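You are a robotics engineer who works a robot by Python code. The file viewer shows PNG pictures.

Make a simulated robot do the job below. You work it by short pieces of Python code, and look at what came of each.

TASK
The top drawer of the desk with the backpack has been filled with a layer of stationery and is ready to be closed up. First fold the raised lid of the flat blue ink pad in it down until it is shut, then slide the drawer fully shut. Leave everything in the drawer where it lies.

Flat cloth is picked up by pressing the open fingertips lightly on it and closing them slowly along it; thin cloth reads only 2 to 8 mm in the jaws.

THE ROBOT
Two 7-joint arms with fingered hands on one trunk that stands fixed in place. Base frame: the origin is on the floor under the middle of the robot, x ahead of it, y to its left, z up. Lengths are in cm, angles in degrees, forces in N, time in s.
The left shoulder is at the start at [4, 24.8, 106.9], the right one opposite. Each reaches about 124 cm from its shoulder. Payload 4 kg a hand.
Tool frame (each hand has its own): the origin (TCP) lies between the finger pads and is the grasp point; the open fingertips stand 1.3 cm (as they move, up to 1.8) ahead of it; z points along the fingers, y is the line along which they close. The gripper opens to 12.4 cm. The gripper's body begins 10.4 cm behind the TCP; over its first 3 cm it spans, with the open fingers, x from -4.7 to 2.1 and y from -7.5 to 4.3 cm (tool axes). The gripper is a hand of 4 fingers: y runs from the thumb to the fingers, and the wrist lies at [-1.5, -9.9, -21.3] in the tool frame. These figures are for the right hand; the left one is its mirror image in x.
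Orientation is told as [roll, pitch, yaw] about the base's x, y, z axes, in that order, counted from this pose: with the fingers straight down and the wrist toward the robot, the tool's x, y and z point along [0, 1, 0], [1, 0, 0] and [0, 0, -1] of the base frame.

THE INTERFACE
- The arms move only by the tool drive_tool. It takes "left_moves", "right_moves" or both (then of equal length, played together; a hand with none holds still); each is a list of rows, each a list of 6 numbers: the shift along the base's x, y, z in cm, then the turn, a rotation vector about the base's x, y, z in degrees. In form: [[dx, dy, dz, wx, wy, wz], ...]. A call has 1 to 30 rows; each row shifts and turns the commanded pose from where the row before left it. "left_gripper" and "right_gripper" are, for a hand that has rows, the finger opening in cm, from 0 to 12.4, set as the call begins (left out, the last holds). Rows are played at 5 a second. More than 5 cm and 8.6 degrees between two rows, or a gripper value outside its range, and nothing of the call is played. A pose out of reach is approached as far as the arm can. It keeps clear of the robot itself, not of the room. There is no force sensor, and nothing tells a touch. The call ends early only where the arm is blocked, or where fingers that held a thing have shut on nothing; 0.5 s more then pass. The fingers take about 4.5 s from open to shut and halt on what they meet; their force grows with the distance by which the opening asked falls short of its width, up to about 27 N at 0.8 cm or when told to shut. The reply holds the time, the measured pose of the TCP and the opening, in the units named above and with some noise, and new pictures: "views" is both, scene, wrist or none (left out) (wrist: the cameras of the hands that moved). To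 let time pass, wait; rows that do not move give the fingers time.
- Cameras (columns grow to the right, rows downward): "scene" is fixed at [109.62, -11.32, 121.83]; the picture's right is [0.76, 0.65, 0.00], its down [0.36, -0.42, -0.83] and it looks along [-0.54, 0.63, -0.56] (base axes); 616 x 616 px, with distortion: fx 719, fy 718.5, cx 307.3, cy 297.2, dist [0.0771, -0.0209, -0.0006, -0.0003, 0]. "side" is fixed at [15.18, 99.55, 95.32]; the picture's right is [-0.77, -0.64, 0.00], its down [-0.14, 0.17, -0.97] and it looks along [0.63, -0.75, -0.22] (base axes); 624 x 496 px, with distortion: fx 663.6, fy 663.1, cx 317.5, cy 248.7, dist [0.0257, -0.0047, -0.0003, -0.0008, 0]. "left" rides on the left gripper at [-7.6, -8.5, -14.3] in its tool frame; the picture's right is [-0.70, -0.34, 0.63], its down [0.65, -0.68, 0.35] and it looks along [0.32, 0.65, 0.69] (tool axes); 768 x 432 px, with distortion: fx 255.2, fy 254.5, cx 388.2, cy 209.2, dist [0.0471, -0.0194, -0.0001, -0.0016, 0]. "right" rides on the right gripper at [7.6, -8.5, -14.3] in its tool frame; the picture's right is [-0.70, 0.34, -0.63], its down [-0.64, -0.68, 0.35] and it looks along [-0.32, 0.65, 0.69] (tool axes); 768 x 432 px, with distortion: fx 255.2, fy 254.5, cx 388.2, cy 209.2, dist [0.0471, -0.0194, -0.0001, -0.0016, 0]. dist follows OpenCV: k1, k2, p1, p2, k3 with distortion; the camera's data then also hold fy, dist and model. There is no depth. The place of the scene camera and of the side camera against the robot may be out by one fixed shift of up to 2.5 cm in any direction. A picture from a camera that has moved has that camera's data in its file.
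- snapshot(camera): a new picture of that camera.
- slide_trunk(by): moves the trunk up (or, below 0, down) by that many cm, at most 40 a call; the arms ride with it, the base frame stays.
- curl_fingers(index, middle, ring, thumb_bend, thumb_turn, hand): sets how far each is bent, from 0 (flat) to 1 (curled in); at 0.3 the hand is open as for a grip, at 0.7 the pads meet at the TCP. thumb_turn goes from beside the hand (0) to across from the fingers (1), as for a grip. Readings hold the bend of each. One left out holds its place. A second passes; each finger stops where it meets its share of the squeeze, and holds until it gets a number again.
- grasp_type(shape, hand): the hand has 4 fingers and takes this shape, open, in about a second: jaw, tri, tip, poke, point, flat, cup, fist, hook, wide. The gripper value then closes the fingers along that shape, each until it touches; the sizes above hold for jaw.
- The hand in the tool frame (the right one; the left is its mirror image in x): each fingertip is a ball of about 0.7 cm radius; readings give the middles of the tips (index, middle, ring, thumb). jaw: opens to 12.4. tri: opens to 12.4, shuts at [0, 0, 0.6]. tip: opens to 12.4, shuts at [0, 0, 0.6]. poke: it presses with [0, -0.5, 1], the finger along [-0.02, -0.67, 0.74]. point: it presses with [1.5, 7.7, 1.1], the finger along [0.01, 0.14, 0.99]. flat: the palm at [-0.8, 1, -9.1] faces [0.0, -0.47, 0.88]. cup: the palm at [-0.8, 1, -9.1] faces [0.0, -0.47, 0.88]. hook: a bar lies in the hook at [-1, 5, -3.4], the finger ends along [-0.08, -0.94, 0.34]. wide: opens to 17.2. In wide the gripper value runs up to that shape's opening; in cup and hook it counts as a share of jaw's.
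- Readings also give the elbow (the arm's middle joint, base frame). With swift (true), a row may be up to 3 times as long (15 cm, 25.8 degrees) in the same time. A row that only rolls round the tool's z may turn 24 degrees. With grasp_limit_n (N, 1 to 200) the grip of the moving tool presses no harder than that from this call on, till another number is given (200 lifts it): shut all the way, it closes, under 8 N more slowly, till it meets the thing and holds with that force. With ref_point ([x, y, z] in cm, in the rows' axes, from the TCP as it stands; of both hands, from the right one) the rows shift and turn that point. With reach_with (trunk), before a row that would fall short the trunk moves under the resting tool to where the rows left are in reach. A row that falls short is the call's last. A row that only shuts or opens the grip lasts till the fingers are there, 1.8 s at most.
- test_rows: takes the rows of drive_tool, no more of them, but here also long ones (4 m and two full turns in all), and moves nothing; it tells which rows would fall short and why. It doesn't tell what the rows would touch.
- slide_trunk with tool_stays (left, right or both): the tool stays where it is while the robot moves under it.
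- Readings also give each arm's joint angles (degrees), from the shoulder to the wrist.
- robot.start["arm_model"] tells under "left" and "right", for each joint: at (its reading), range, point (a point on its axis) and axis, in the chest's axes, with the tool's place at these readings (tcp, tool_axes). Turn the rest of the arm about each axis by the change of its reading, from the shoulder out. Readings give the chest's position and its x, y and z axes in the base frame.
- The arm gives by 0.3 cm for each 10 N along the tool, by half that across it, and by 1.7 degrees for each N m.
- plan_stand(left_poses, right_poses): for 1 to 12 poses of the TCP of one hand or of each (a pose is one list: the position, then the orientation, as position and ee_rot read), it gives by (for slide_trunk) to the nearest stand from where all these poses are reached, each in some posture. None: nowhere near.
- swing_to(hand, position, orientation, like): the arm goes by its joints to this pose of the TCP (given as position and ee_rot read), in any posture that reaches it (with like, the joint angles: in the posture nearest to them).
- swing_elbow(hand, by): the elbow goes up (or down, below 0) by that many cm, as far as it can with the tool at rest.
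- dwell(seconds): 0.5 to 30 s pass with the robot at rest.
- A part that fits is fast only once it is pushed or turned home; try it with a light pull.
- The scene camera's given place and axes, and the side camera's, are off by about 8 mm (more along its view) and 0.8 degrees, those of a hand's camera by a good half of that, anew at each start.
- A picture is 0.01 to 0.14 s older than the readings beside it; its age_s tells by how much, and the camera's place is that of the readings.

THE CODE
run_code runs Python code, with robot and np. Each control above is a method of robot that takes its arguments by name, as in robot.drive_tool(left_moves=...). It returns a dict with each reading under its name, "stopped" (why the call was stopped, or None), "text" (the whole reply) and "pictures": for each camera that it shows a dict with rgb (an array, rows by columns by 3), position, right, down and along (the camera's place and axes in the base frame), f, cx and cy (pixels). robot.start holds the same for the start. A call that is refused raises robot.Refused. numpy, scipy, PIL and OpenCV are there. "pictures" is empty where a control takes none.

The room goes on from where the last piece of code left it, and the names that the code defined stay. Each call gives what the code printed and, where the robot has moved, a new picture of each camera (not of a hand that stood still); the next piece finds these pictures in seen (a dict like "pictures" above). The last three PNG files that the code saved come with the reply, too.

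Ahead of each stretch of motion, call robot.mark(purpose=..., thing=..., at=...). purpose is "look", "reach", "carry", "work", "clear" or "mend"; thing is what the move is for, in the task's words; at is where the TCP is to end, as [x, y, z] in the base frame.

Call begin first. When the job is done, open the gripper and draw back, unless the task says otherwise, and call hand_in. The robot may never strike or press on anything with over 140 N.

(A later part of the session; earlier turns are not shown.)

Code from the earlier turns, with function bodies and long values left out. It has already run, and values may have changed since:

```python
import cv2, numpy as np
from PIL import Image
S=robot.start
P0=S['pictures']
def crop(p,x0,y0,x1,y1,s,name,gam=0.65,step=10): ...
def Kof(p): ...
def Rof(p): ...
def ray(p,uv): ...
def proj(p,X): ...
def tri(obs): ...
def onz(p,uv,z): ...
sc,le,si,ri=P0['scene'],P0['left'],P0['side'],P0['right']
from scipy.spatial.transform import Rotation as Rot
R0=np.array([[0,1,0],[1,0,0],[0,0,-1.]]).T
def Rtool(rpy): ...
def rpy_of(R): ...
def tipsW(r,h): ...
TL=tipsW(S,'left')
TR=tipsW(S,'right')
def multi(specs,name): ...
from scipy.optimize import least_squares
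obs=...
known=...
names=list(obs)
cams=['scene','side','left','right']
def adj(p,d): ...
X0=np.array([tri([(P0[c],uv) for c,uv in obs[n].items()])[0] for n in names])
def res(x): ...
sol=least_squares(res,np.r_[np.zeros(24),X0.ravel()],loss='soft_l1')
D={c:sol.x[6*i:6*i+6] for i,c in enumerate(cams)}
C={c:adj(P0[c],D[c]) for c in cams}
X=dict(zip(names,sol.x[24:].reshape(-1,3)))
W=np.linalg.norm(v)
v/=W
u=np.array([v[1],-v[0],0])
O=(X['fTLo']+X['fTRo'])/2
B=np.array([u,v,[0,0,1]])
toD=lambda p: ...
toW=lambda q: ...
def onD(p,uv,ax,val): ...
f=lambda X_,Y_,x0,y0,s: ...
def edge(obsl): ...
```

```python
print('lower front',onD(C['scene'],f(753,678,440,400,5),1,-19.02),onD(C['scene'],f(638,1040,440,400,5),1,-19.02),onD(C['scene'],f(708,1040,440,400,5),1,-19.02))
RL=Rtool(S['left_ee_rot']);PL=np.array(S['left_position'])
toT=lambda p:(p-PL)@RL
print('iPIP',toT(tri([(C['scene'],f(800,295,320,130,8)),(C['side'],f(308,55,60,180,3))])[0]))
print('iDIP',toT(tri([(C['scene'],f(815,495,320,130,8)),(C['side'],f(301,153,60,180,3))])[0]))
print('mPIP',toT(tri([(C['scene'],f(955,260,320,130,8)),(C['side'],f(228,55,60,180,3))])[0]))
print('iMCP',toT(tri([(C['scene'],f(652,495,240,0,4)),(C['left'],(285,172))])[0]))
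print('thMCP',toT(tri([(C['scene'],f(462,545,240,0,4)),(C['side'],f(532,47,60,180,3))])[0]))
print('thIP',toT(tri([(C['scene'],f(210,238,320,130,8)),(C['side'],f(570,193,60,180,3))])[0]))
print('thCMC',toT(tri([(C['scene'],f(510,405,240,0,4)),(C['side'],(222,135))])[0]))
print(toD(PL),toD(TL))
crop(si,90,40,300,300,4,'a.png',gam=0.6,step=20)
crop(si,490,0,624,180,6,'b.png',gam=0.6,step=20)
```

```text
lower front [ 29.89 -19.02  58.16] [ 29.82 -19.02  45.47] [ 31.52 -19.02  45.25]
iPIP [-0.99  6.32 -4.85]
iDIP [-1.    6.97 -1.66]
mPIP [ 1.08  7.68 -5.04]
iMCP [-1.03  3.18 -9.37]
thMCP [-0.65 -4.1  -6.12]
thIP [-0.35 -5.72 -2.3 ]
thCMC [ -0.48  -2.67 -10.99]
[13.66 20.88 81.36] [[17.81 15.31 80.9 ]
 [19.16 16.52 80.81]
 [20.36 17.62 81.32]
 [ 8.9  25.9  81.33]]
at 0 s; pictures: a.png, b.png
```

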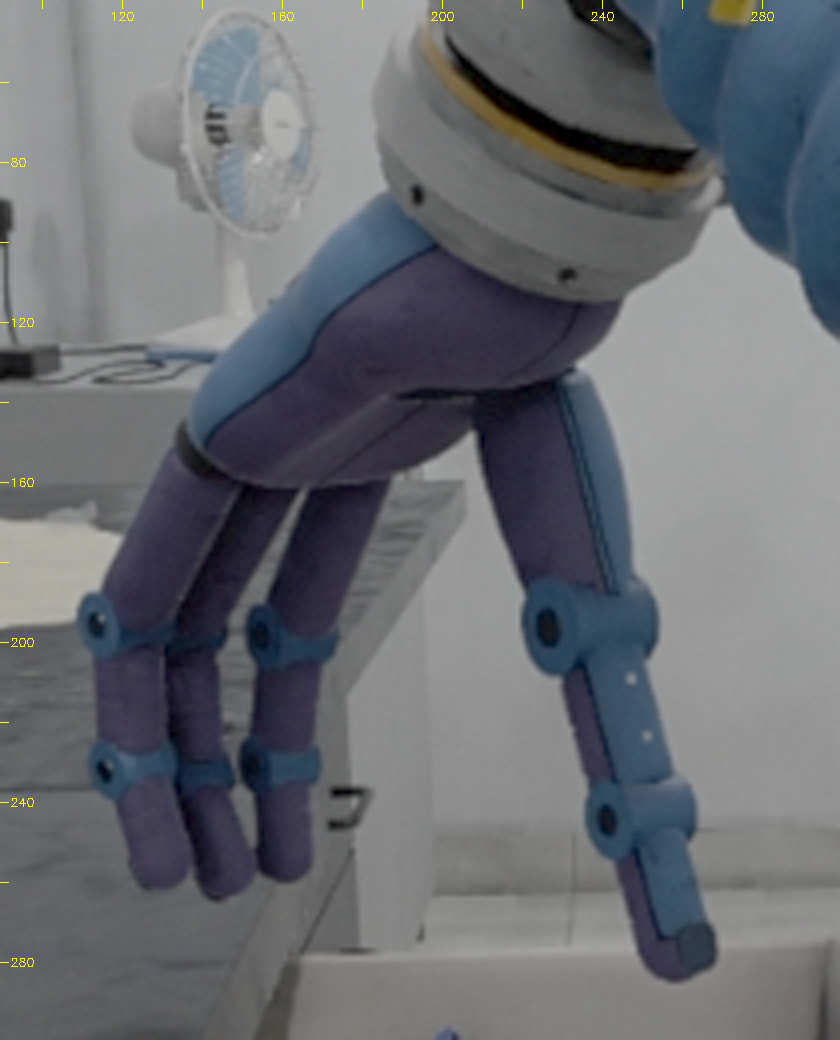

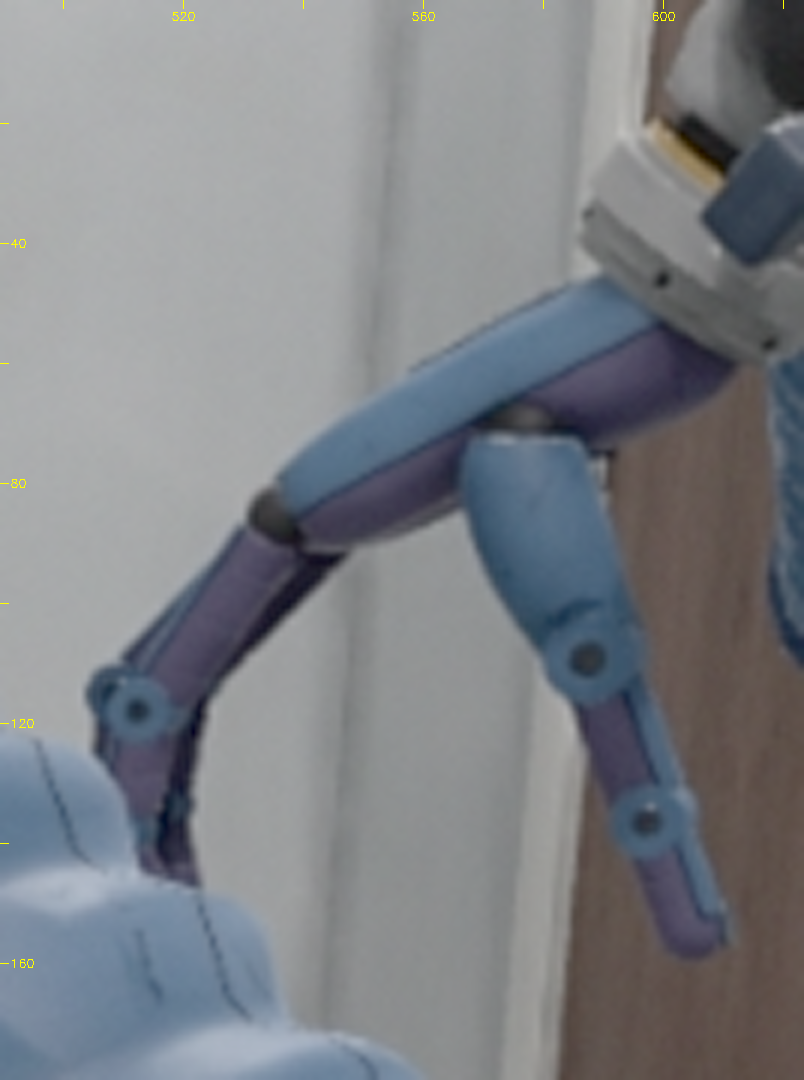

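```python
from scipy.spatial.transform import Slerp
from scipy.interpolate import PchipInterpolator
YAW=np.degrees(np.arctan2(u[1],u[0]))
TIP=np.array([0,6.92,0.5])
def pose(tipD,pitch,yaw=YAW):
    R=Rtool([0,pitch,yaw]); return toW(tipD)-R@TIP,R
def rows_of(start,poses):
    out=[];p,R=start
    for q,Q in poses:
        out.append([float(a) for a in np.r_[q-p,Rot.from_matrix(Q@R.T).as_rotvec(degrees=True)]]);p,R=q,Q
    return out
cur=(PL.copy(),RL.copy())
for pt in (-10,12,-58):
    p,R=pose([0,0,0],pt);print(pt,toD(p+R@np.array([1.5,-9.9,-21.3])))
keys=[pose([17.8,-8.3,77],-10),pose([18,-8.3,66.6],-10),pose([13,-8.3,67.8],0),pose([7,-8.3,62.6],12),pose([5,-9,75],0),pose([-6,-11.5,74],-35),pose([-3,-11.5,64.5],-55),pose([29.5,-11.5,64.5],-55)]
t=robot.test_rows(left_moves=rows_of(cur,keys));print(t['text'])
print(toD(PL+RL@TIP))
```

```text
-10 [-20.35   1.5   18.55]
12 [-11.92   1.5   24.82]
-58 [-27.4    1.5   -2.71]
every row is in reach
left fingertips at the last pose, as now bent (base frame): [[95.6, 51.6, 64.6], [94.4, 52.7, 64.6], [92.9, 53.6, 65.0], [89.4, 46.2, 53.5]]
[18.43 15.86 80.85]
at 0 s; pictures: scene, side
```

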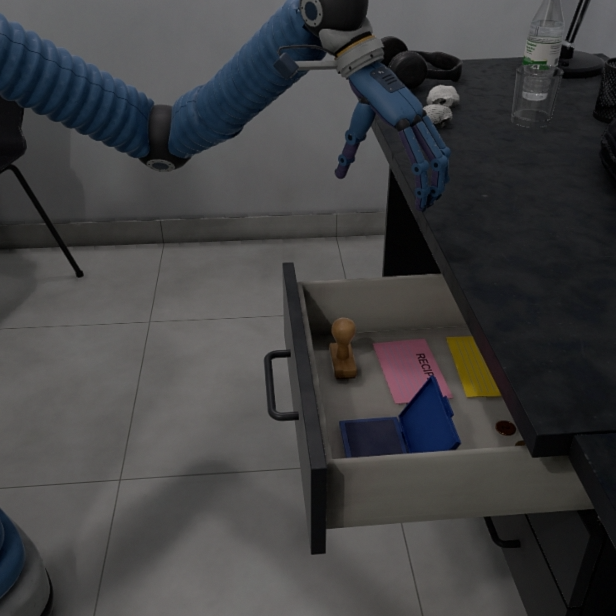

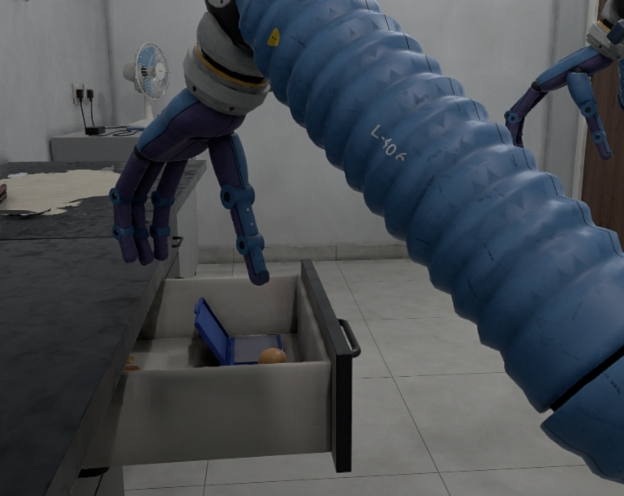

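```python
def ease(n): 
    t=np.arange(1,n+1)/n; return 0.5*(3*t**2-2*t**3)+0.5*t
def show(r):
    print(r['stopped'],r['time_s'],r['left_position'],r['left_ee_rot'],r['left_bend'],r['left_joint angles'],r['left_elbow'])
    print('tips tool',r['left_fingertips']);print('tips D',toD(tipsW(r,'left')))
def go(poses,**k):
    global cur,r
    r=robot.drive_tool(left_moves=rows_of(cur,poses),**k);cur=poses[-1];show(r);return r
a=np.r_[toD(PL+RL@TIP),0,0];b=np.array([17.4,-8.0,73.0,-10,YAW])
ps=[]
for s in ease(11):
    q=a+(b-a)*(1-(1-s)**1.6); q[2]=a[2]+(b[2]-a[2])*s**2.6; q[0]-=1.2*np.sin(np.pi*s)
    ps.append(pose(q[:3],q[3],q[4]))
rw=np.array(rows_of(cur,ps));print(np.linalg.norm(rw[:,:3],axis=1),np.linalg.norm(rw[:,3:],axis=1))
assert np.linalg.norm(rw[:,:3],axis=1).max()<5 and np.linalg.norm(rw[:,3:],axis=1).max()<8.6
robot.mark(purpose='reach',thing='raised lid of the blue ink pad',at=[float(x) for x in pose([18,-8,66.6],-10)[0]])
r=robot.curl_fingers(thumb_bend=0.0,thumb_turn=0.0,hand='left');show(r)
th=np.array(r['left_fingertips'][3])
if th[2]<-3 and th[1]<7.5: go(ps)
```

```text
[2.59 3.39 3.87 4.05 3.95 3.63 3.18 2.66 2.15 1.66 1.18] [4.29 5.53 6.28 6.51 6.29 5.68 4.78 3.69 2.53 1.43 0.49]
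None 2.2 [60.69, 62.94, 81.44] [-0.1, 0.1, 0.0] [0.3, 0.3, 0.3, 0.37, 0.38] [15.4, 50.1, 21.8, 113.6, 53.3, -91.3, 5.1] [11.43, 65.51, 75.16]
tips tool [[-0.83, 6.89, 0.45], [0.98, 6.95, 0.54], [2.61, 6.98, 0.02], [-9.91, -4.8, -3.73]]
tips D [[17.56 15.29 80.98]
 [18.92 16.49 80.89]
 [20.12 17.6  81.4 ]
 [ 2.94 17.5  85.2 ]]
None 4.8 [79.51, 40.75, 72.33] [0.3, -9.9, 46.3] [0.3, 0.3, 0.3, 0.38, 0.0] [38.5, 28.6, -17.5, 105.0, -5.3, -100.9, 55.0] [30.45, 48.74, 68.75]
tips tool [[-0.83, 6.89, 0.45], [0.98, 6.95, 0.54], [2.61, 6.98, 0.02], [-12.71, -2.18, -9.34]]
tips D [[ 17.18  -8.92  73.07]
 [ 17.25  -7.11  73.  ]
 [ 17.2   -5.48  73.52]
 [  6.54 -20.83  81.09]]
at 5 s; pictures: scene, left, side
```

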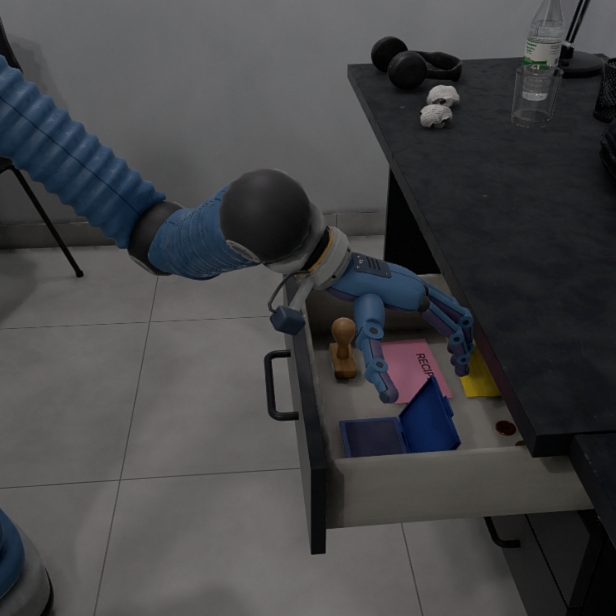

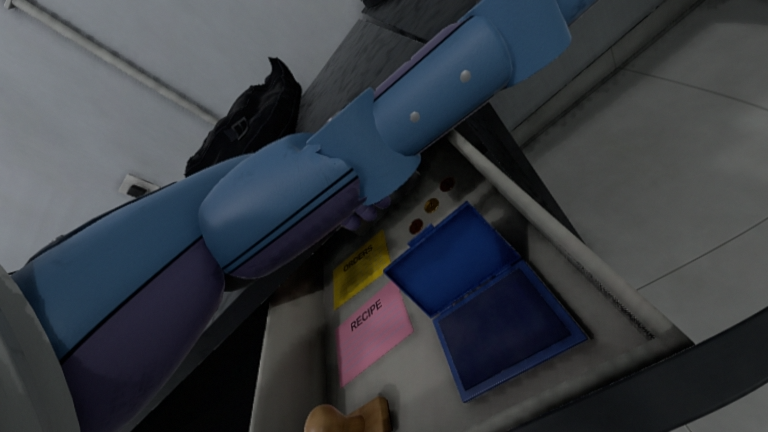

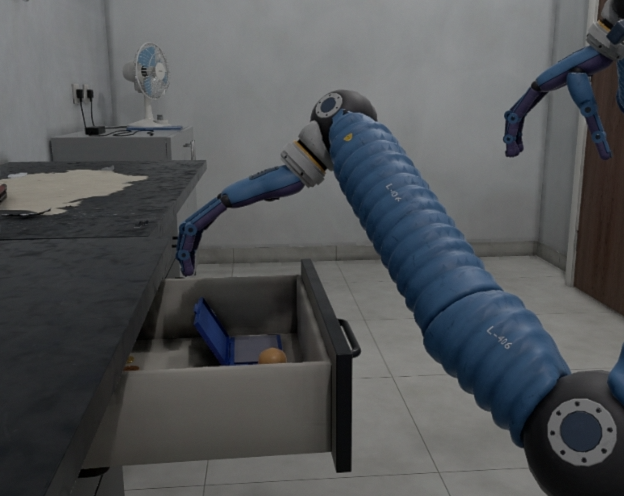

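```python
def cams_now(): return {c:adj(seen[c],D[c]) for c in seen}
N=cams_now();T=tipsW(r,'left')
for c in N: print(c,proj(N[c],T))
for n in names[:6]: print(n,proj(N['left'],X[n]))
print('desk corner',onD(C['scene'],f(862,586,250,240,3),0,20.4),onD(C['scene'],f(848,650,250,240,3),1,-20.95))
multi([(seen['scene'],370,290,500,460,5),(seen['side'],150,190,250,360,5)],'a.png')
crop(seen['left'],360,170,620,420,4,'b.png')
```

```text
scene [[461.36 373.1 ]
 [457.29 362.91]
 [453.23 349.96]
 [389.44 397.13]]
right [[ 152.13 -112.7 ]
 [ 135.71 -119.77]
 [ 122.07 -128.97]
 [ 279.37  -65.89]]
left [[383.87 198.98]
 [370.2  212.22]
 [353.82 221.63]
 [608.12 -55.47]]
side [[189.56 267.51]
 [188.01 271.57]
 [187.35 270.91]
 [264.75 192.99]]
lidtipL [[379.44 271.31]]
lidtipR [[463.61 202.8 ]]
baseFL [[459.3  400.45]]
baseFR [[579.33 337.48]]
baseBL [[429.55 319.72]]
baseBR [[516.71 259.61]]
desk corner [ 20.4  -20.94  75.49] [ 20.42 -20.95  72.78]
at 5 s; pictures: a.png, b.png
```

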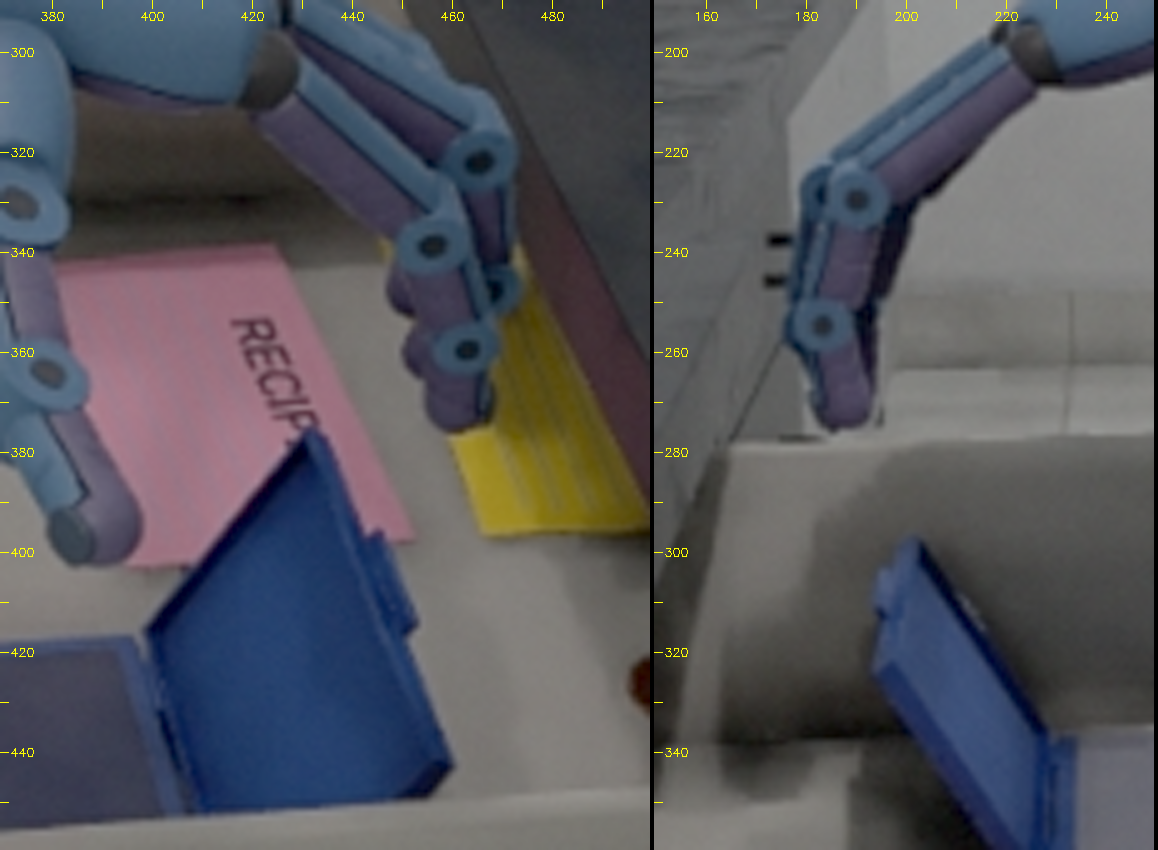

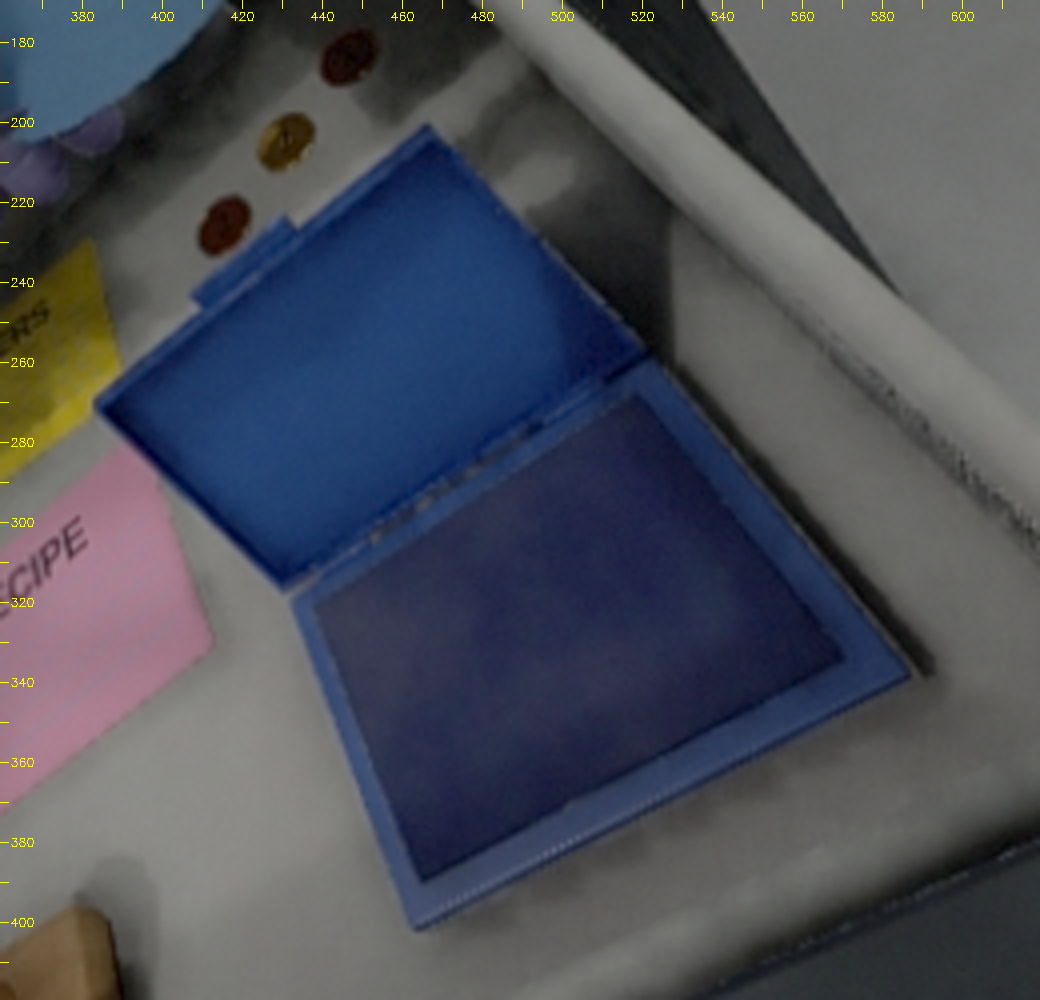

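```python
P1=dict(seen);T1=T.copy()
PP=dict(P0);PP['left1']=P1['left']
for n,uv in {'lidtipL':(382.7,271),'lidtipR':(467.3,202),'baseFL':(463.3,402.2),'baseFR':(587,338.7),'baseBL':(432.2,319.3),'baseBR':(522.5,259.7),'yRF':(382.3,229),'pRF':(412.8,330.3),'red':(415.5,225.7)}.items(): obs[n]['left1']=uv
known+= [('scene',T1[0],(460.8,370.2)),('scene',T1[1],(456.3,360.5)),('scene',T1[3],(389.3,394.3)),('side',T1[2],(186.7,269.6))]
def res(x):
    Cc={c:adj(P0[c],x[6*i:6*i+6]) for i,c in enumerate(cams)}
    Cc['left1']=adj(adj(P1['left'],x[12:18]),x[24:30])
    X=dict(zip(names,x[30:].reshape(-1,3)));r=list(x[24:27]/0.12)+list(x[27:30]/0.2)
    for n in names:
        for c,uv in obs[n].items(): r+=list((proj(Cc[c],X[n])[0]-uv)/0.7)
    for c,Xk,uv in known: r+=list((proj(Cc[c],Xk)[0]-uv)/(1.0 if c in('scene','side') else 2.5))
    for i,c in enumerate(cams):
        r+=list(x[6*i:6*i+3]/(1.5 if i<2 else 0.35))+list(x[6*i+3:6*i+6]/(0.6 if i<2 else 0.4))
    for g in (['pLF','pLB','pRB','pRF','yLF','yRF'],['fTLo','fTLi','fTRo','fTRi'],['fBRo','fBLo','fBLi'],['baseFL','baseFR','baseBL','baseBR'],['lidtipL','lidtipR']):
        z=np.array([X[n][2] for n in g]);r+=list((z-z.mean())/0.08)
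    for a,b in (('fTLo','fBLo'),('fTRo','fBRo'),('fTLi','fBLi')): r+=list((X[a]-X[b])[:2]/0.08)
    return np.array(r)
sol2=least_squares(res,np.r_[sol.x[:24],np.zeros(6),sol.x[24:]],loss='soft_l1')
D={c:sol2.x[6*i:6*i+6] for i,c in enumerate(cams)};print(D,sol2.x[24:30],sol2.cost)
C={c:adj(P0[c],D[c]) for c in cams}
X=dict(zip(names,sol2.x[30:].reshape(-1,3)))
for c,Xk,uv in known: print(c,proj(C[c],Xk)[0]-uv)
for n in names: print(n,toD(X[n]))
print('desk top edge',edge([('scene',f(862,586,250,240,3)),('left',f(205,20,380,0,3)),('left',f(40,720,380,0,3)),('side',f(0,850,60,180,3)),('side',f(290,250,60,180,3))]))
print('desk low edge',edge([('scene',f(848,650,250,240,3)),('scene',f(572,100,250,240,3)),('left',f(225,125,380,0,3)),('left',f(80,760,380,0,3)),('side',f(190,572,60,180,3)),('side',f(232,480,60,180,3))]))
print('handle bar',edge([('scene',f(55,380,250,240,3)),('scene',f(65,490,250,240,3)),('left',f(995,200,380,0,3)),('left',f(1020,380,380,0,3)),('side',f(865,450,60,180,3)),('side',f(885,495,60,180,3))]))
print('tab',toD(tri([(C['scene'],f(880,255,320,360,7)),(C['left'],f(124,420,470,30,7)),(C['side'],f(172,285,170,270,7))])[0]))
```

```text
{'scene': array([ 1.53,  0.15, -1.4 , -0.21,  0.19, -0.  ]), 'side': array([-1.69, -0.64,  0.68,  0.47, -0.13, -0.25]), 'left': array([-0.26, -0.01,  0.19, -0.22, -0.2 ,  0.16]), 'right': array([-0.12, -0.05,  0.65,  0.23, -0.12, -0.08])} [-0.04 -0.    0.12  0.08  0.07  0.08] 79.51045455817757
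scene [-0.6  -0.07]
scene [ 0.46 -0.5 ]
side [ 0.22 -0.54]
side [-0.63 -0.09]
side [-0.18  0.34]
side [ 0.34 -1.8 ]
side [-0.61  0.36]
left [0.56 0.14]
left [1.08 0.73]
left [0.93 1.59]
left [-2.19  1.19]
right [-0.29 -0.03]
right [-0.33  0.51]
right [0.23 0.44]
right [-0.61 -1.08]
scene [-0.17  0.73]
scene [0.29 0.39]
scene [-0.04 -0.18]
side [0.44 0.9 ]
lidtipL [16.14 -2.68 67.45]
lidtipR [ 16.   -13.66  67.49]
baseFL [ 5.09 -2.81 61.26]
baseFR [  5.06 -13.61  61.24]
baseBL [12.19 -2.83 61.28]
baseBR [ 12.2  -13.65  61.19]
fTLo [-0.04 18.96 71.18]
fTLi [ 1.48 18.96 71.17]
fTRo [ -0.08 -19.3   71.11]
fTRi [  1.32 -19.34  71.11]
fBRo [ -0.06 -19.32  58.63]
fBLo [-0.02 19.   58.63]
fBLi [ 1.46 18.97 58.64]
pLF [12.09 12.96 60.71]
pLB [19.67 13.27 60.73]
pRB [20.21  0.56 60.73]
pRF [12.73  0.26 60.72]
yLF [22.83 13.3  60.73]
yRF [22.2   0.64 60.74]
stamp [ 7.14  8.76 66.65]
red [25.17 -5.26 60.61]
desk top edge (array([20.69, 75.21]), array([-0.15,  0.09, -0.08,  0.1 ,  0.03]))
desk low edge (array([20.57, 72.4 ]), array([ 0.02, -0.07, -0.04,  0.05,  0.08, -0.04]))
handle bar (array([-3.11, 65.84]), array([ 0.  ,  0.01,  0.01, -0.04, -0.01,  0.03]))
tab [16.68 -6.71 67.69]
at 5 s; pictures: none, as the robot has not moved
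```

```python
cur=(np.array(r['left_position']),cur[1])
H=np.array([12.35,61.35]);VC=-8.3
def arc(th,rho,off=1.25):
    t=np.radians(th);d=np.array([-np.cos(t),np.sin(t)]);n=np.array([np.sin(t),np.cos(t)])
    q=H+rho*d+off*n;return [q[0],VC,q[1]]
ps=[pose([17.7,-8.15,71.6],-10),pose([18.05,VC,70.0],-10),pose([18.15,VC,68.5],-10),pose([18.05,VC,67.3],-10),pose([17.7,VC,66.7],-9.5)]
robot.mark(purpose='reach',thing='raised lid of the blue ink pad',at=[float(x) for x in ps[-1][0]])
go(ps)
if not r['stopped']:
    ps=[pose([17.0,VC,66.6],-8.5),pose([16.2,VC,66.7],-7.3)]+[pose(arc(th,6.3),pt) for th,pt in zip((106,98,90,82,74,66),(-6,-4.6,-3.2,-1.8,-0.4,1))]
    robot.mark(purpose='work',thing='lid of the blue ink pad',at=[float(x) for x in ps[-1][0]])
    go(ps)
```

```text
None 6.2 [79.95, 41.03, 65.97] [0.3, -9.4, 46.3] [0.3, 0.3, 0.3, 0.38, 0.0] [35.1, 27.6, -17.6, 101.5, -6.7, -95.3, 57.0] [28.26, 48.03, 66.62]
tips tool [[-0.83, 6.89, 0.45], [0.98, 6.95, 0.54], [2.61, 6.98, 0.02], [-12.71, -2.18, -9.34]]
tips D [[ 17.69  -9.05  66.65]
 [ 17.77  -7.24  66.58]
 [ 17.71  -5.61  67.1 ]
 [  7.13 -20.95  74.76]]
None 8.3 [75.33, 35.97, 68.19] [0.1, 0.9, 46.3] [0.3, 0.3, 0.3, 0.38, 0.0] [35.2, 24.9, -15.4, 106.9, -0.4, -106.9, 55.5] [28.43, 45.6, 65.97]
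tips tool [[-0.83, 6.89, 0.45], [0.98, 6.95, 0.54], [2.61, 6.98, 0.02], [-12.71, -2.18, -9.34]]
tips D [[ 10.85  -9.19  67.63]
 [ 10.91  -7.38  67.54]
 [ 10.95  -5.75  68.06]
 [  1.91 -21.07  77.54]]
at 8 s; pictures: scene, left, side
```

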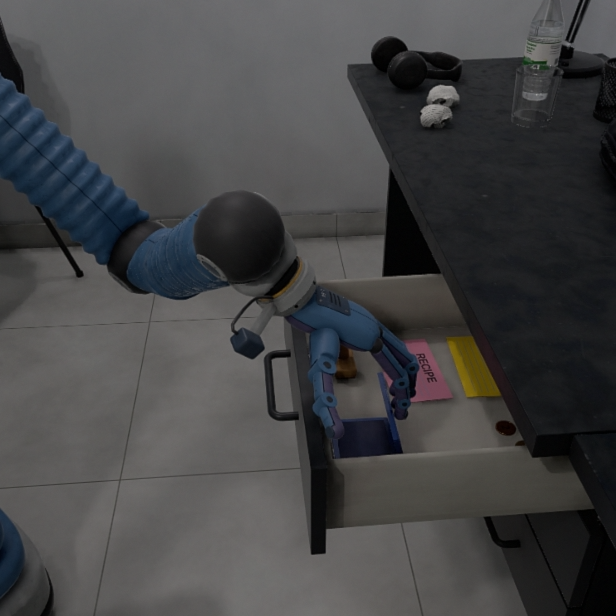

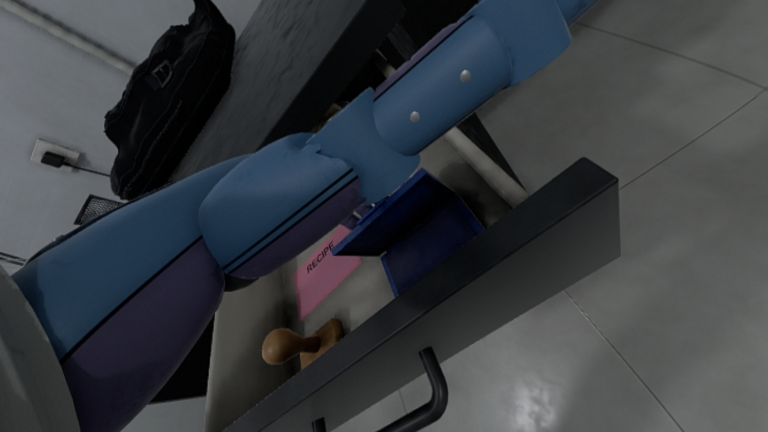

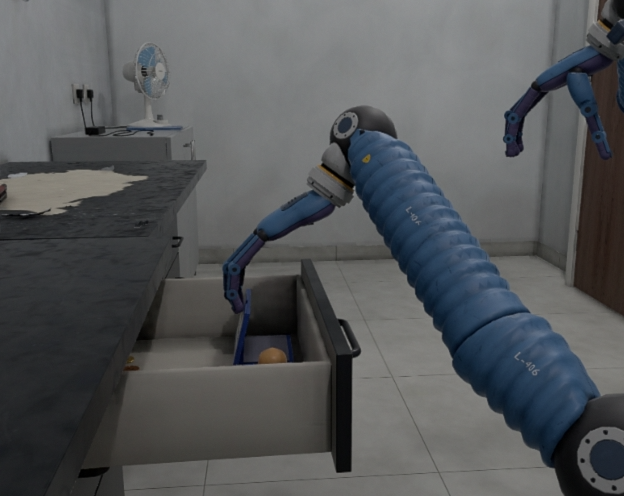

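```python
N=cams_now()
multi([(seen['scene'],320,360,430,470,6),(seen['side'],210,270,310,380,6)],'a.png')
crop(seen['left'],310,150,510,320,5,'b.png',gam=0.5)
```

```text
at 8 s; pictures: a.png, b.png
```

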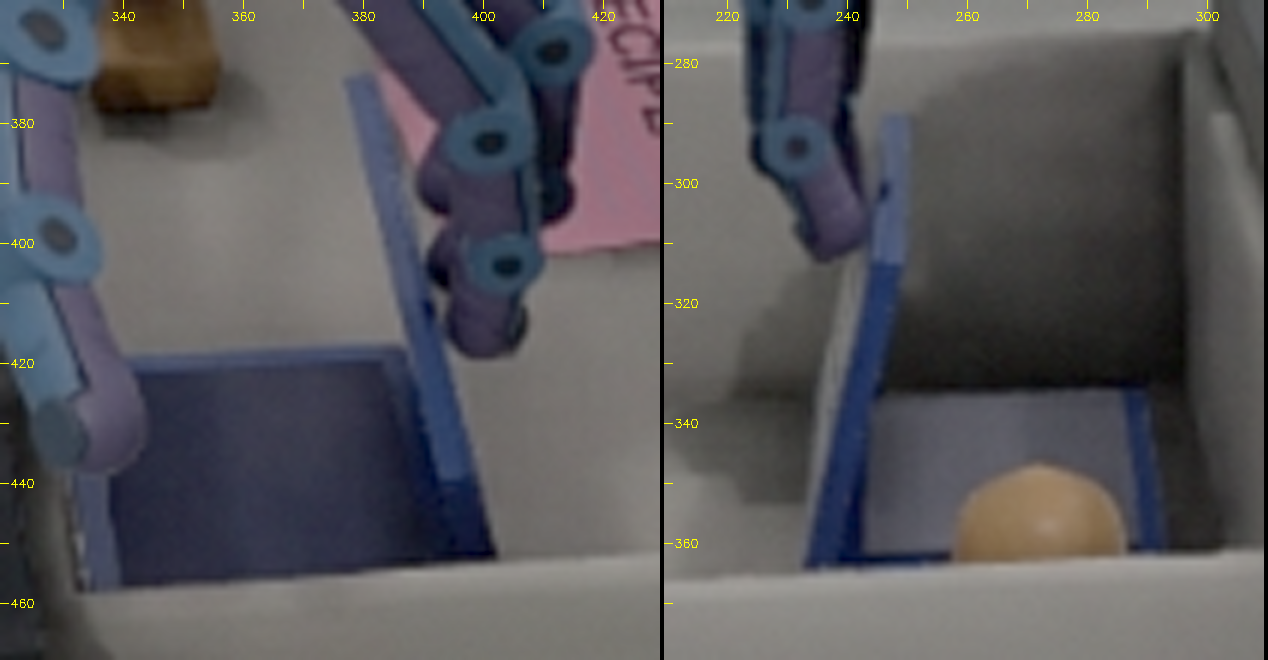

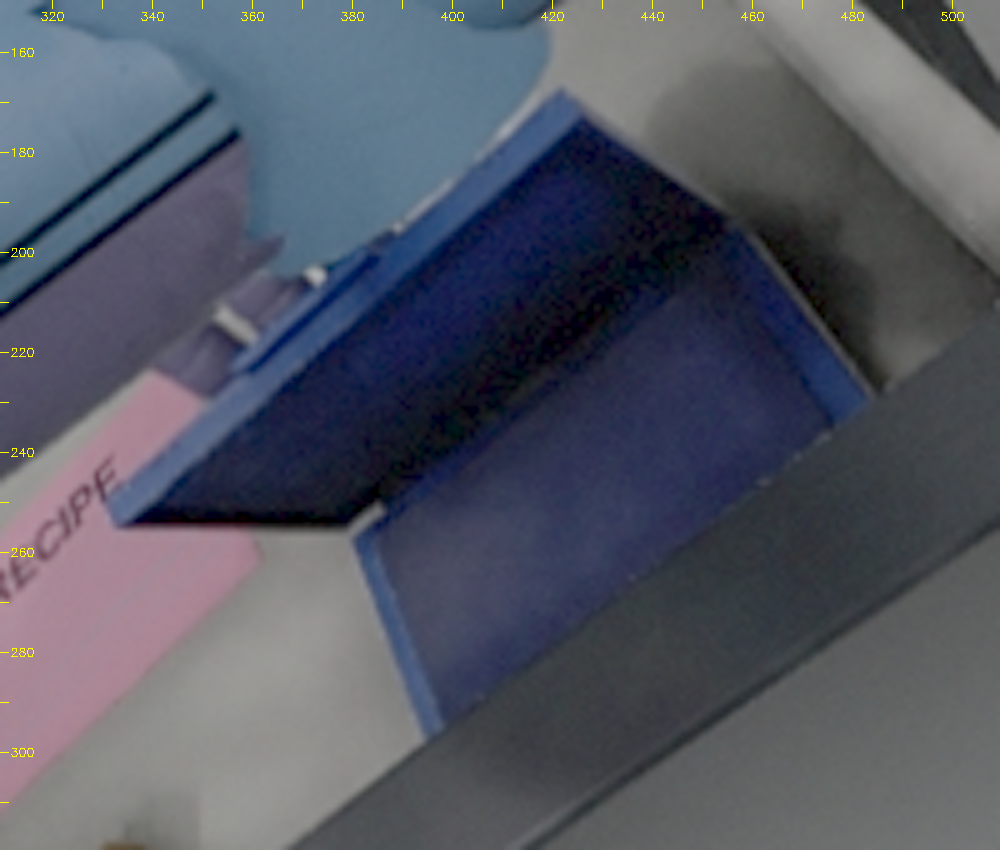

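```python
def t3(o): 
    x,e=tri([(N[c],uv) for c,uv in o.items()]);return toD(x),e
print('lidL',*t3({'scene':(376.8,372.2),'side':(249.5,313.3),'left':(333.3,254.7)}))
print('lidR',*t3({'scene':(393,439.3),'side':(250.3,288.7),'left':(425.5,172.3)}))
print('BL',*t3({'scene':(386.8,417.3),'left':(380,257.5)}))
print('FR',onD(N['side'],(289.6,334.3),2,61.25))
```

```text
lidL [ 9.44 -2.7  68.34] [array([-0.2,  0.7]), array([0. , 0.1]), array([-1.1, -0.3])]
lidR [  9.13 -13.62  68.32] [array([-0.3,  0.4]), array([0.1, 0.1]), array([-0.7, -0.5])]
BL [11.09 -2.56 60.93] [array([-0.3,  0.6]), array([-0.7, -0.1])]
FR [  3.62 -13.35  61.25]
at 8 s; pictures: none, as the robot has not moved
```

```python
H=np.array([11.05,61.3])
ths=[70,62,54,46,38,30,22,14,7,2]
ps=[pose(arc(th,np.interp(th,[0,40,76],[4.8,5.2,6.1]),1.25),np.interp(th,[0,76],[12,1])) for th in ths]
ps+=[pose([6.25,VC,62.35],12),pose([6.25,VC,62.15],12)]
print(np.array([toD(p+R@TIP) for p,R in ps]))
t=robot.test_rows(left_moves=rows_of(cur,ps));print(t['text'])
if 'every row' in t['text']:
    robot.mark(purpose='work',thing='lid of the blue ink pad',at=[float(x) for x in ps[-1][0]])
    go(ps)
```

```text
[[10.19 -8.3  67.32]
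 [ 9.45 -8.3  66.96]
 [ 8.8  -8.3  66.52]
 [ 8.23 -8.3  66.02]
 [ 7.74 -8.3  65.47]
 [ 7.26 -8.3  64.93]
 [ 6.86 -8.3  64.34]
 [ 6.56 -8.3  63.71]
 [ 6.37 -8.3  63.13]
 [ 6.28 -8.3  62.72]
 [ 6.25 -8.3  62.35]
 [ 6.25 -8.3  62.15]]
every row is in reach
left fingertips at the last pose, as now bent (base frame): [[77.4, 37.1, 62.2], [76.2, 38.3, 62.2], [75.1, 39.6, 62.7], [81.3, 23.9, 73.6]]
None 11.0 [72.34, 32.91, 64.61] [0.1, 11.1, 46.3] [0.3, 0.31, 0.3, 0.38, 0.0] [32.7, 22.0, -13.3, 106.2, 4.8, -110.6, 56.0] [27.45, 43.57, 64.44]
tips tool [[-0.83, 6.89, 0.45], [0.96, 6.74, 0.37], [2.61, 6.98, 0.02], [-12.71, -2.18, -9.34]]
tips D [[  6.36  -9.13  62.84]
 [  6.24  -7.34  62.95]
 [  6.54  -5.69  63.25]
 [ -0.68 -21.01  74.17]]
at 11 s; pictures: scene, left, side
```

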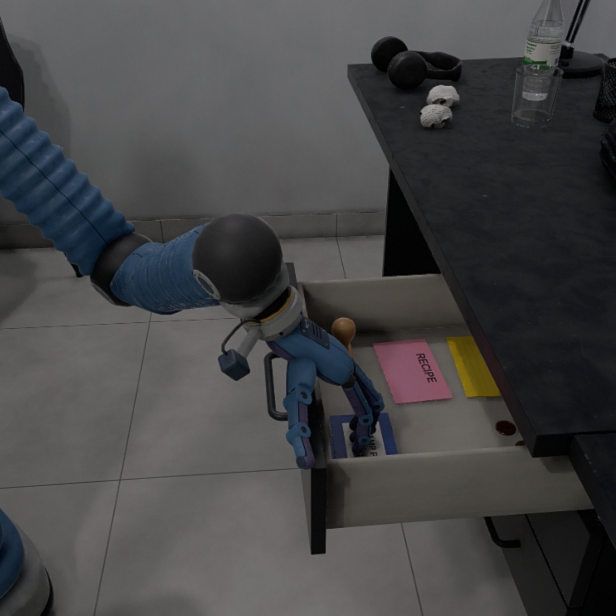

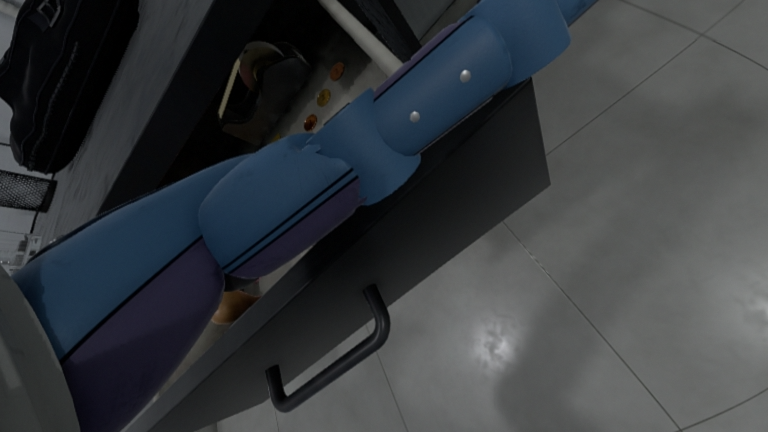

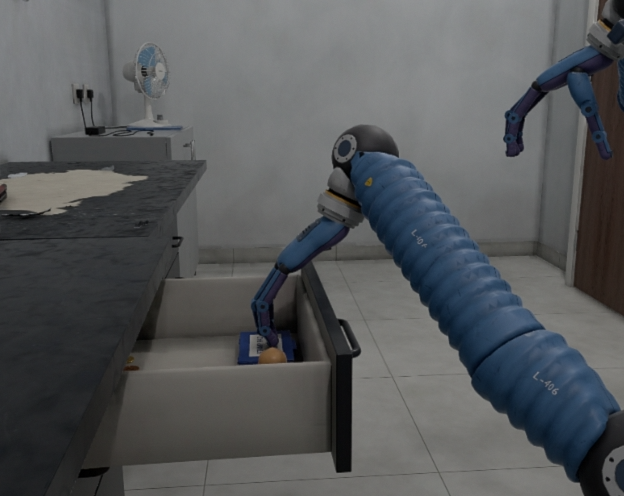

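```python
N=cams_now()
multi([(seen['scene'],315,395,415,470,10)],'a.png')
multi([(seen['side'],225,315,315,375,12)],'b.png')
for z in (61.25,61.8,62.2):
    cs=[toW([a,b,z]) for a,b in ((3.75,-2.65),(10.9,-2.65),(3.65,-13.5),(10.8,-13.5))]
    print(z,proj(N['scene'],cs).tolist(),proj(N['side'],cs).round(1).tolist())
```

```text
61.25 [[327.6315435521451, 420.71527851031635], [385.31946254622267, 416.58604317060315], [339.2323538395846, 489.63753793273], [403.5768675977614, 484.5799946164843]] [[294.8, 363.3], [239.6, 366.1], [289.3, 334.0], [240.1, 336.2]]
61.8 [[327.69169028963955, 417.3682773358461], [385.57158103372484, 413.2468329098051], [339.3410529157801, 486.1420081863158], [403.920596289252, 481.09156686020344]] [[294.8, 359.4], [239.5, 362.2], [289.2, 330.4], [240.0, 332.6]]
62.2 [[327.7357213800864, 414.92021734136347], [385.7561474654435, 410.80451959743056], [339.42066608541086, 483.5839835677645], [404.172350066896, 478.5387965319158]] [[294.7, 356.5], [239.4, 359.3], [289.2, 327.8], [239.9, 330.0]]
at 11 s; pictures: a.png, b.png
```

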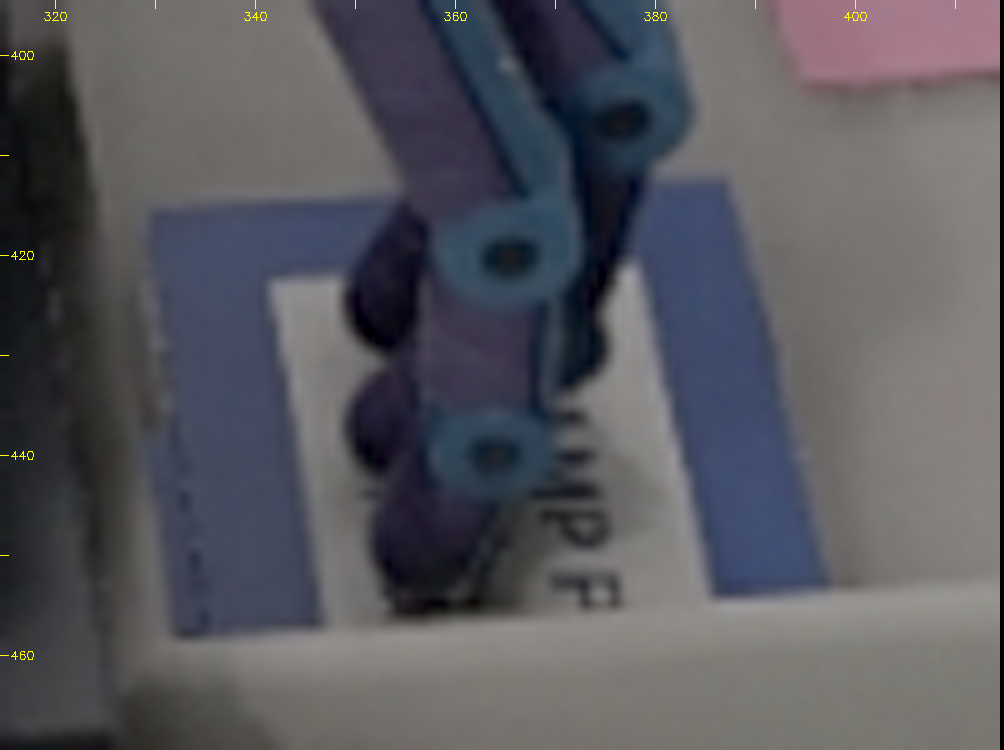

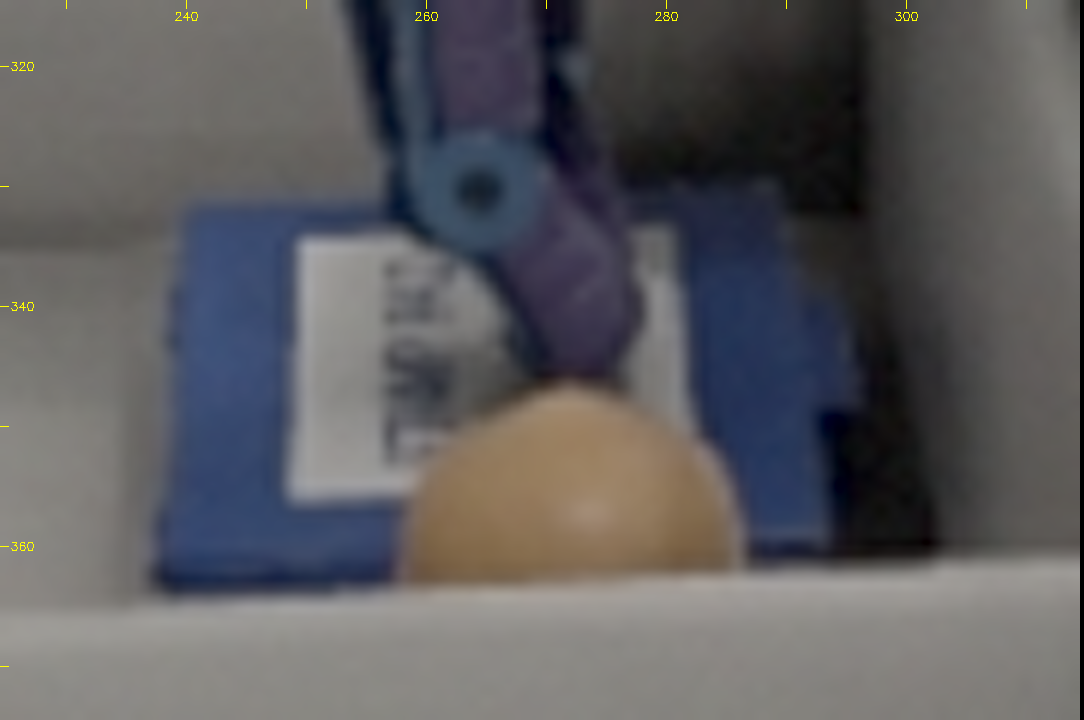

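```python
crop(seen['left'],170,0,430,170,4,'a.png',gam=0.4,step=20)
def seg(a,b,r0,r1,n=6): return [(np.array(a)+(np.array(b)-np.array(a))*s,r0+(r1-r0)*s) for s in np.linspace(0,1,n)]
HM=[]
for ch in ([(-1,3.2,-9.4),(-1,6.3,-4.85),(-.9,7,-1.66),(-.83,6.9,.45)],[(1.2,3.6,-9.4),(1.1,7.7,-5),(1,7.6,-1.6),(1,6.95,.54)],[(3.4,3.2,-9.4),(3,7,-5.2),(2.8,7.4,-2),(2.6,7,0)]):
    HM+=seg(ch[0],ch[1],1.2,1.15)+seg(ch[1],ch[2],1.1,.95)+seg(ch[2],ch[3],.9,.9)
HM+=seg((-.5,-2.7,-11),(-12.7,-2.2,-9.3),1.8,1.1,10)
for x in (-.8,1.2,3.2): HM+=seg((x,3.2,-9.4),(x,-5,-13.6),1.4,2)
HM+=seg((1.5,-7,-17.3),(1.5,-9.9,-21.3),4.8,5)+[(np.array([-7.9,-9.1,-15]),2.5)]
HP=np.array([h[0] for h in HM]);HR=np.array([h[1] for h in HM])
def clear(p,R,du=0):
    q=toD(p+HP@R.T);out={}
    for n,(lo,hi) in {'front':((du-.06,-19.3,58.6),(du+1.5,19,71.2)),'handle':((du-3.7,-6.5,65.25),(du-2.5,6.3,66.45)),'desk':((20.4,-21,72.4),(90,100,75.5)),'stamp':((du+5.4,6,60),(du+8.9,11.6,68.4)),'wall':((du+1.5,-17.5,60),(du+2.5,17.3,69.4))}.items():
        d=np.linalg.norm(np.maximum(np.maximum(np.array(lo)-q,q-np.array(hi)),0),axis=1)-HR;out[n]=round(float(d.min()),1)
    return out
K=np.array([[6.25,VC,62.15,12],[6.3,-8.2,65,10],[5.6,-7.2,70,2],[3.6,-5.8,73,-8],[0.5,-4.2,73.6,-20],[-2.0,-2.6,72.2,-32],[-2.6,-1.5,70,-43],[-2.0,-1.0,68.3,-52]])
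tk=[0,2,4,5.8,7.6,9.4,11,13]
Q=PchipInterpolator(tk,K)(np.arange(1,14))
ps=[pose(q[:3],q[3]) for q in Q]
for q,p in zip(Q,ps): print(q,clear(*p))
rw=np.array(rows_of(cur,ps));print(np.linalg.norm(rw[:,:3],axis=1),np.linalg.norm(rw[:,3:],axis=1))
ps2=[]
for uu,zz,pt in ((-0.9,68.1,-54),(8,68,-62),(16,67.9,-70),(22,67.9,-76),(29.2,67.9,-76)):
    ps2.append(pose([uu,-1,zz],pt));print(uu,clear(*ps2[-1],du=uu+.9))
print(robot.test_rows(left_moves=rows_of(cur,ps+ps2))['text'])
```

```text
[ 6.29 -8.27 63.34 11.4 ] {'front': 2.6, 'handle': 8.2, 'desk': 11.7, 'stamp': 10.1, 'wall': 2.5}
[ 6.3 -8.2 65.  10. ] {'front': 3.2, 'handle': 8.0, 'desk': 11.4, 'stamp': 10.3, 'wall': 2.9}
[ 6.08 -7.83 67.46  6.77] {'front': 3.7, 'handle': 7.8, 'desk': 11.7, 'stamp': 10.2, 'wall': 2.7}
[ 5.6 -7.2 70.   2. ] {'front': 3.2, 'handle': 8.0, 'desk': 12.7, 'stamp': 9.9, 'wall': 2.2}
[ 4.66 -6.47 72.01 -3.25] {'front': 2.4, 'handle': 8.2, 'desk': 14.2, 'stamp': 9.8, 'wall': 2.5}
[ 3.31 -5.63 73.11 -9.24] {'front': 1.7, 'handle': 7.9, 'desk': 15.8, 'stamp': 9.7, 'wall': 2.9}
[  1.53  -4.74  73.52 -15.92] {'front': 1.4, 'handle': 7.2, 'desk': 17.8, 'stamp': 9.7, 'wall': 3.2}
[ -0.15  -3.84  73.49 -22.66] {'front': 1.4, 'handle': 6.5, 'desk': 19.6, 'stamp': 9.9, 'wall': 3.5}
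[ -1.65  -2.93  72.62 -29.31] {'front': 1.2, 'handle': 5.3, 'desk': 21.1, 'stamp': 9.8, 'wall': 3.6}
[ -2.33  -2.12  71.42 -36.3 ] {'front': 1.3, 'handle': 4.1, 'desk': 21.8, 'stamp': 9.4, 'wall': 3.4}
[ -2.6  -1.5  70.  -43. ] {'front': 1.6, 'handle': 2.6, 'desk': 22.2, 'stamp': 8.9, 'wall': 3.2}
[ -2.47  -1.16  69.02 -48.08] {'front': 1.5, 'handle': 1.7, 'desk': 22.2, 'stamp': 8.5, 'wall': 3.0}
[ -2.   -1.   68.3 -52. ] {'front': 1.0, 'handle': 1.0, 'desk': 21.8, 'stamp': 8.0, 'wall': 2.6}
[1.12 1.5  2.13 2.15 1.84 1.61 1.92 1.91 2.21 2.12 2.18 1.57 1.34] [0.6  1.4  3.23 4.77 5.25 5.98 6.68 6.74 6.65 6.99 6.7  5.08 3.92]
-0.9 {'front': -0.1, 'handle': 1.4, 'desk': 20.8, 'stamp': 7.1, 'wall': 1.5}
8 {'front': -0.1, 'handle': 1.2, 'desk': 12.2, 'stamp': 7.1, 'wall': 1.5}
16 {'front': -0.1, 'handle': 1.0, 'desk': 5.3, 'stamp': 7.2, 'wall': 1.5}
22 {'front': -0.1, 'handle': 0.9, 'desk': 2.3, 'stamp': 7.2, 'wall': 1.5}
29.2 {'front': -0.1, 'handle': 0.9, 'desk': 1.3, 'stamp': 7.2, 'wall': 1.5}
every row is in reach
left fingertips at the last pose, as now bent (base frame): [[87.9, 58.8, 67.9], [86.6, 59.9, 67.8], [85.1, 60.8, 68.1], [88.5, 42.1, 61.4]]
at 11 s; pictures: scene, side, a.png
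```

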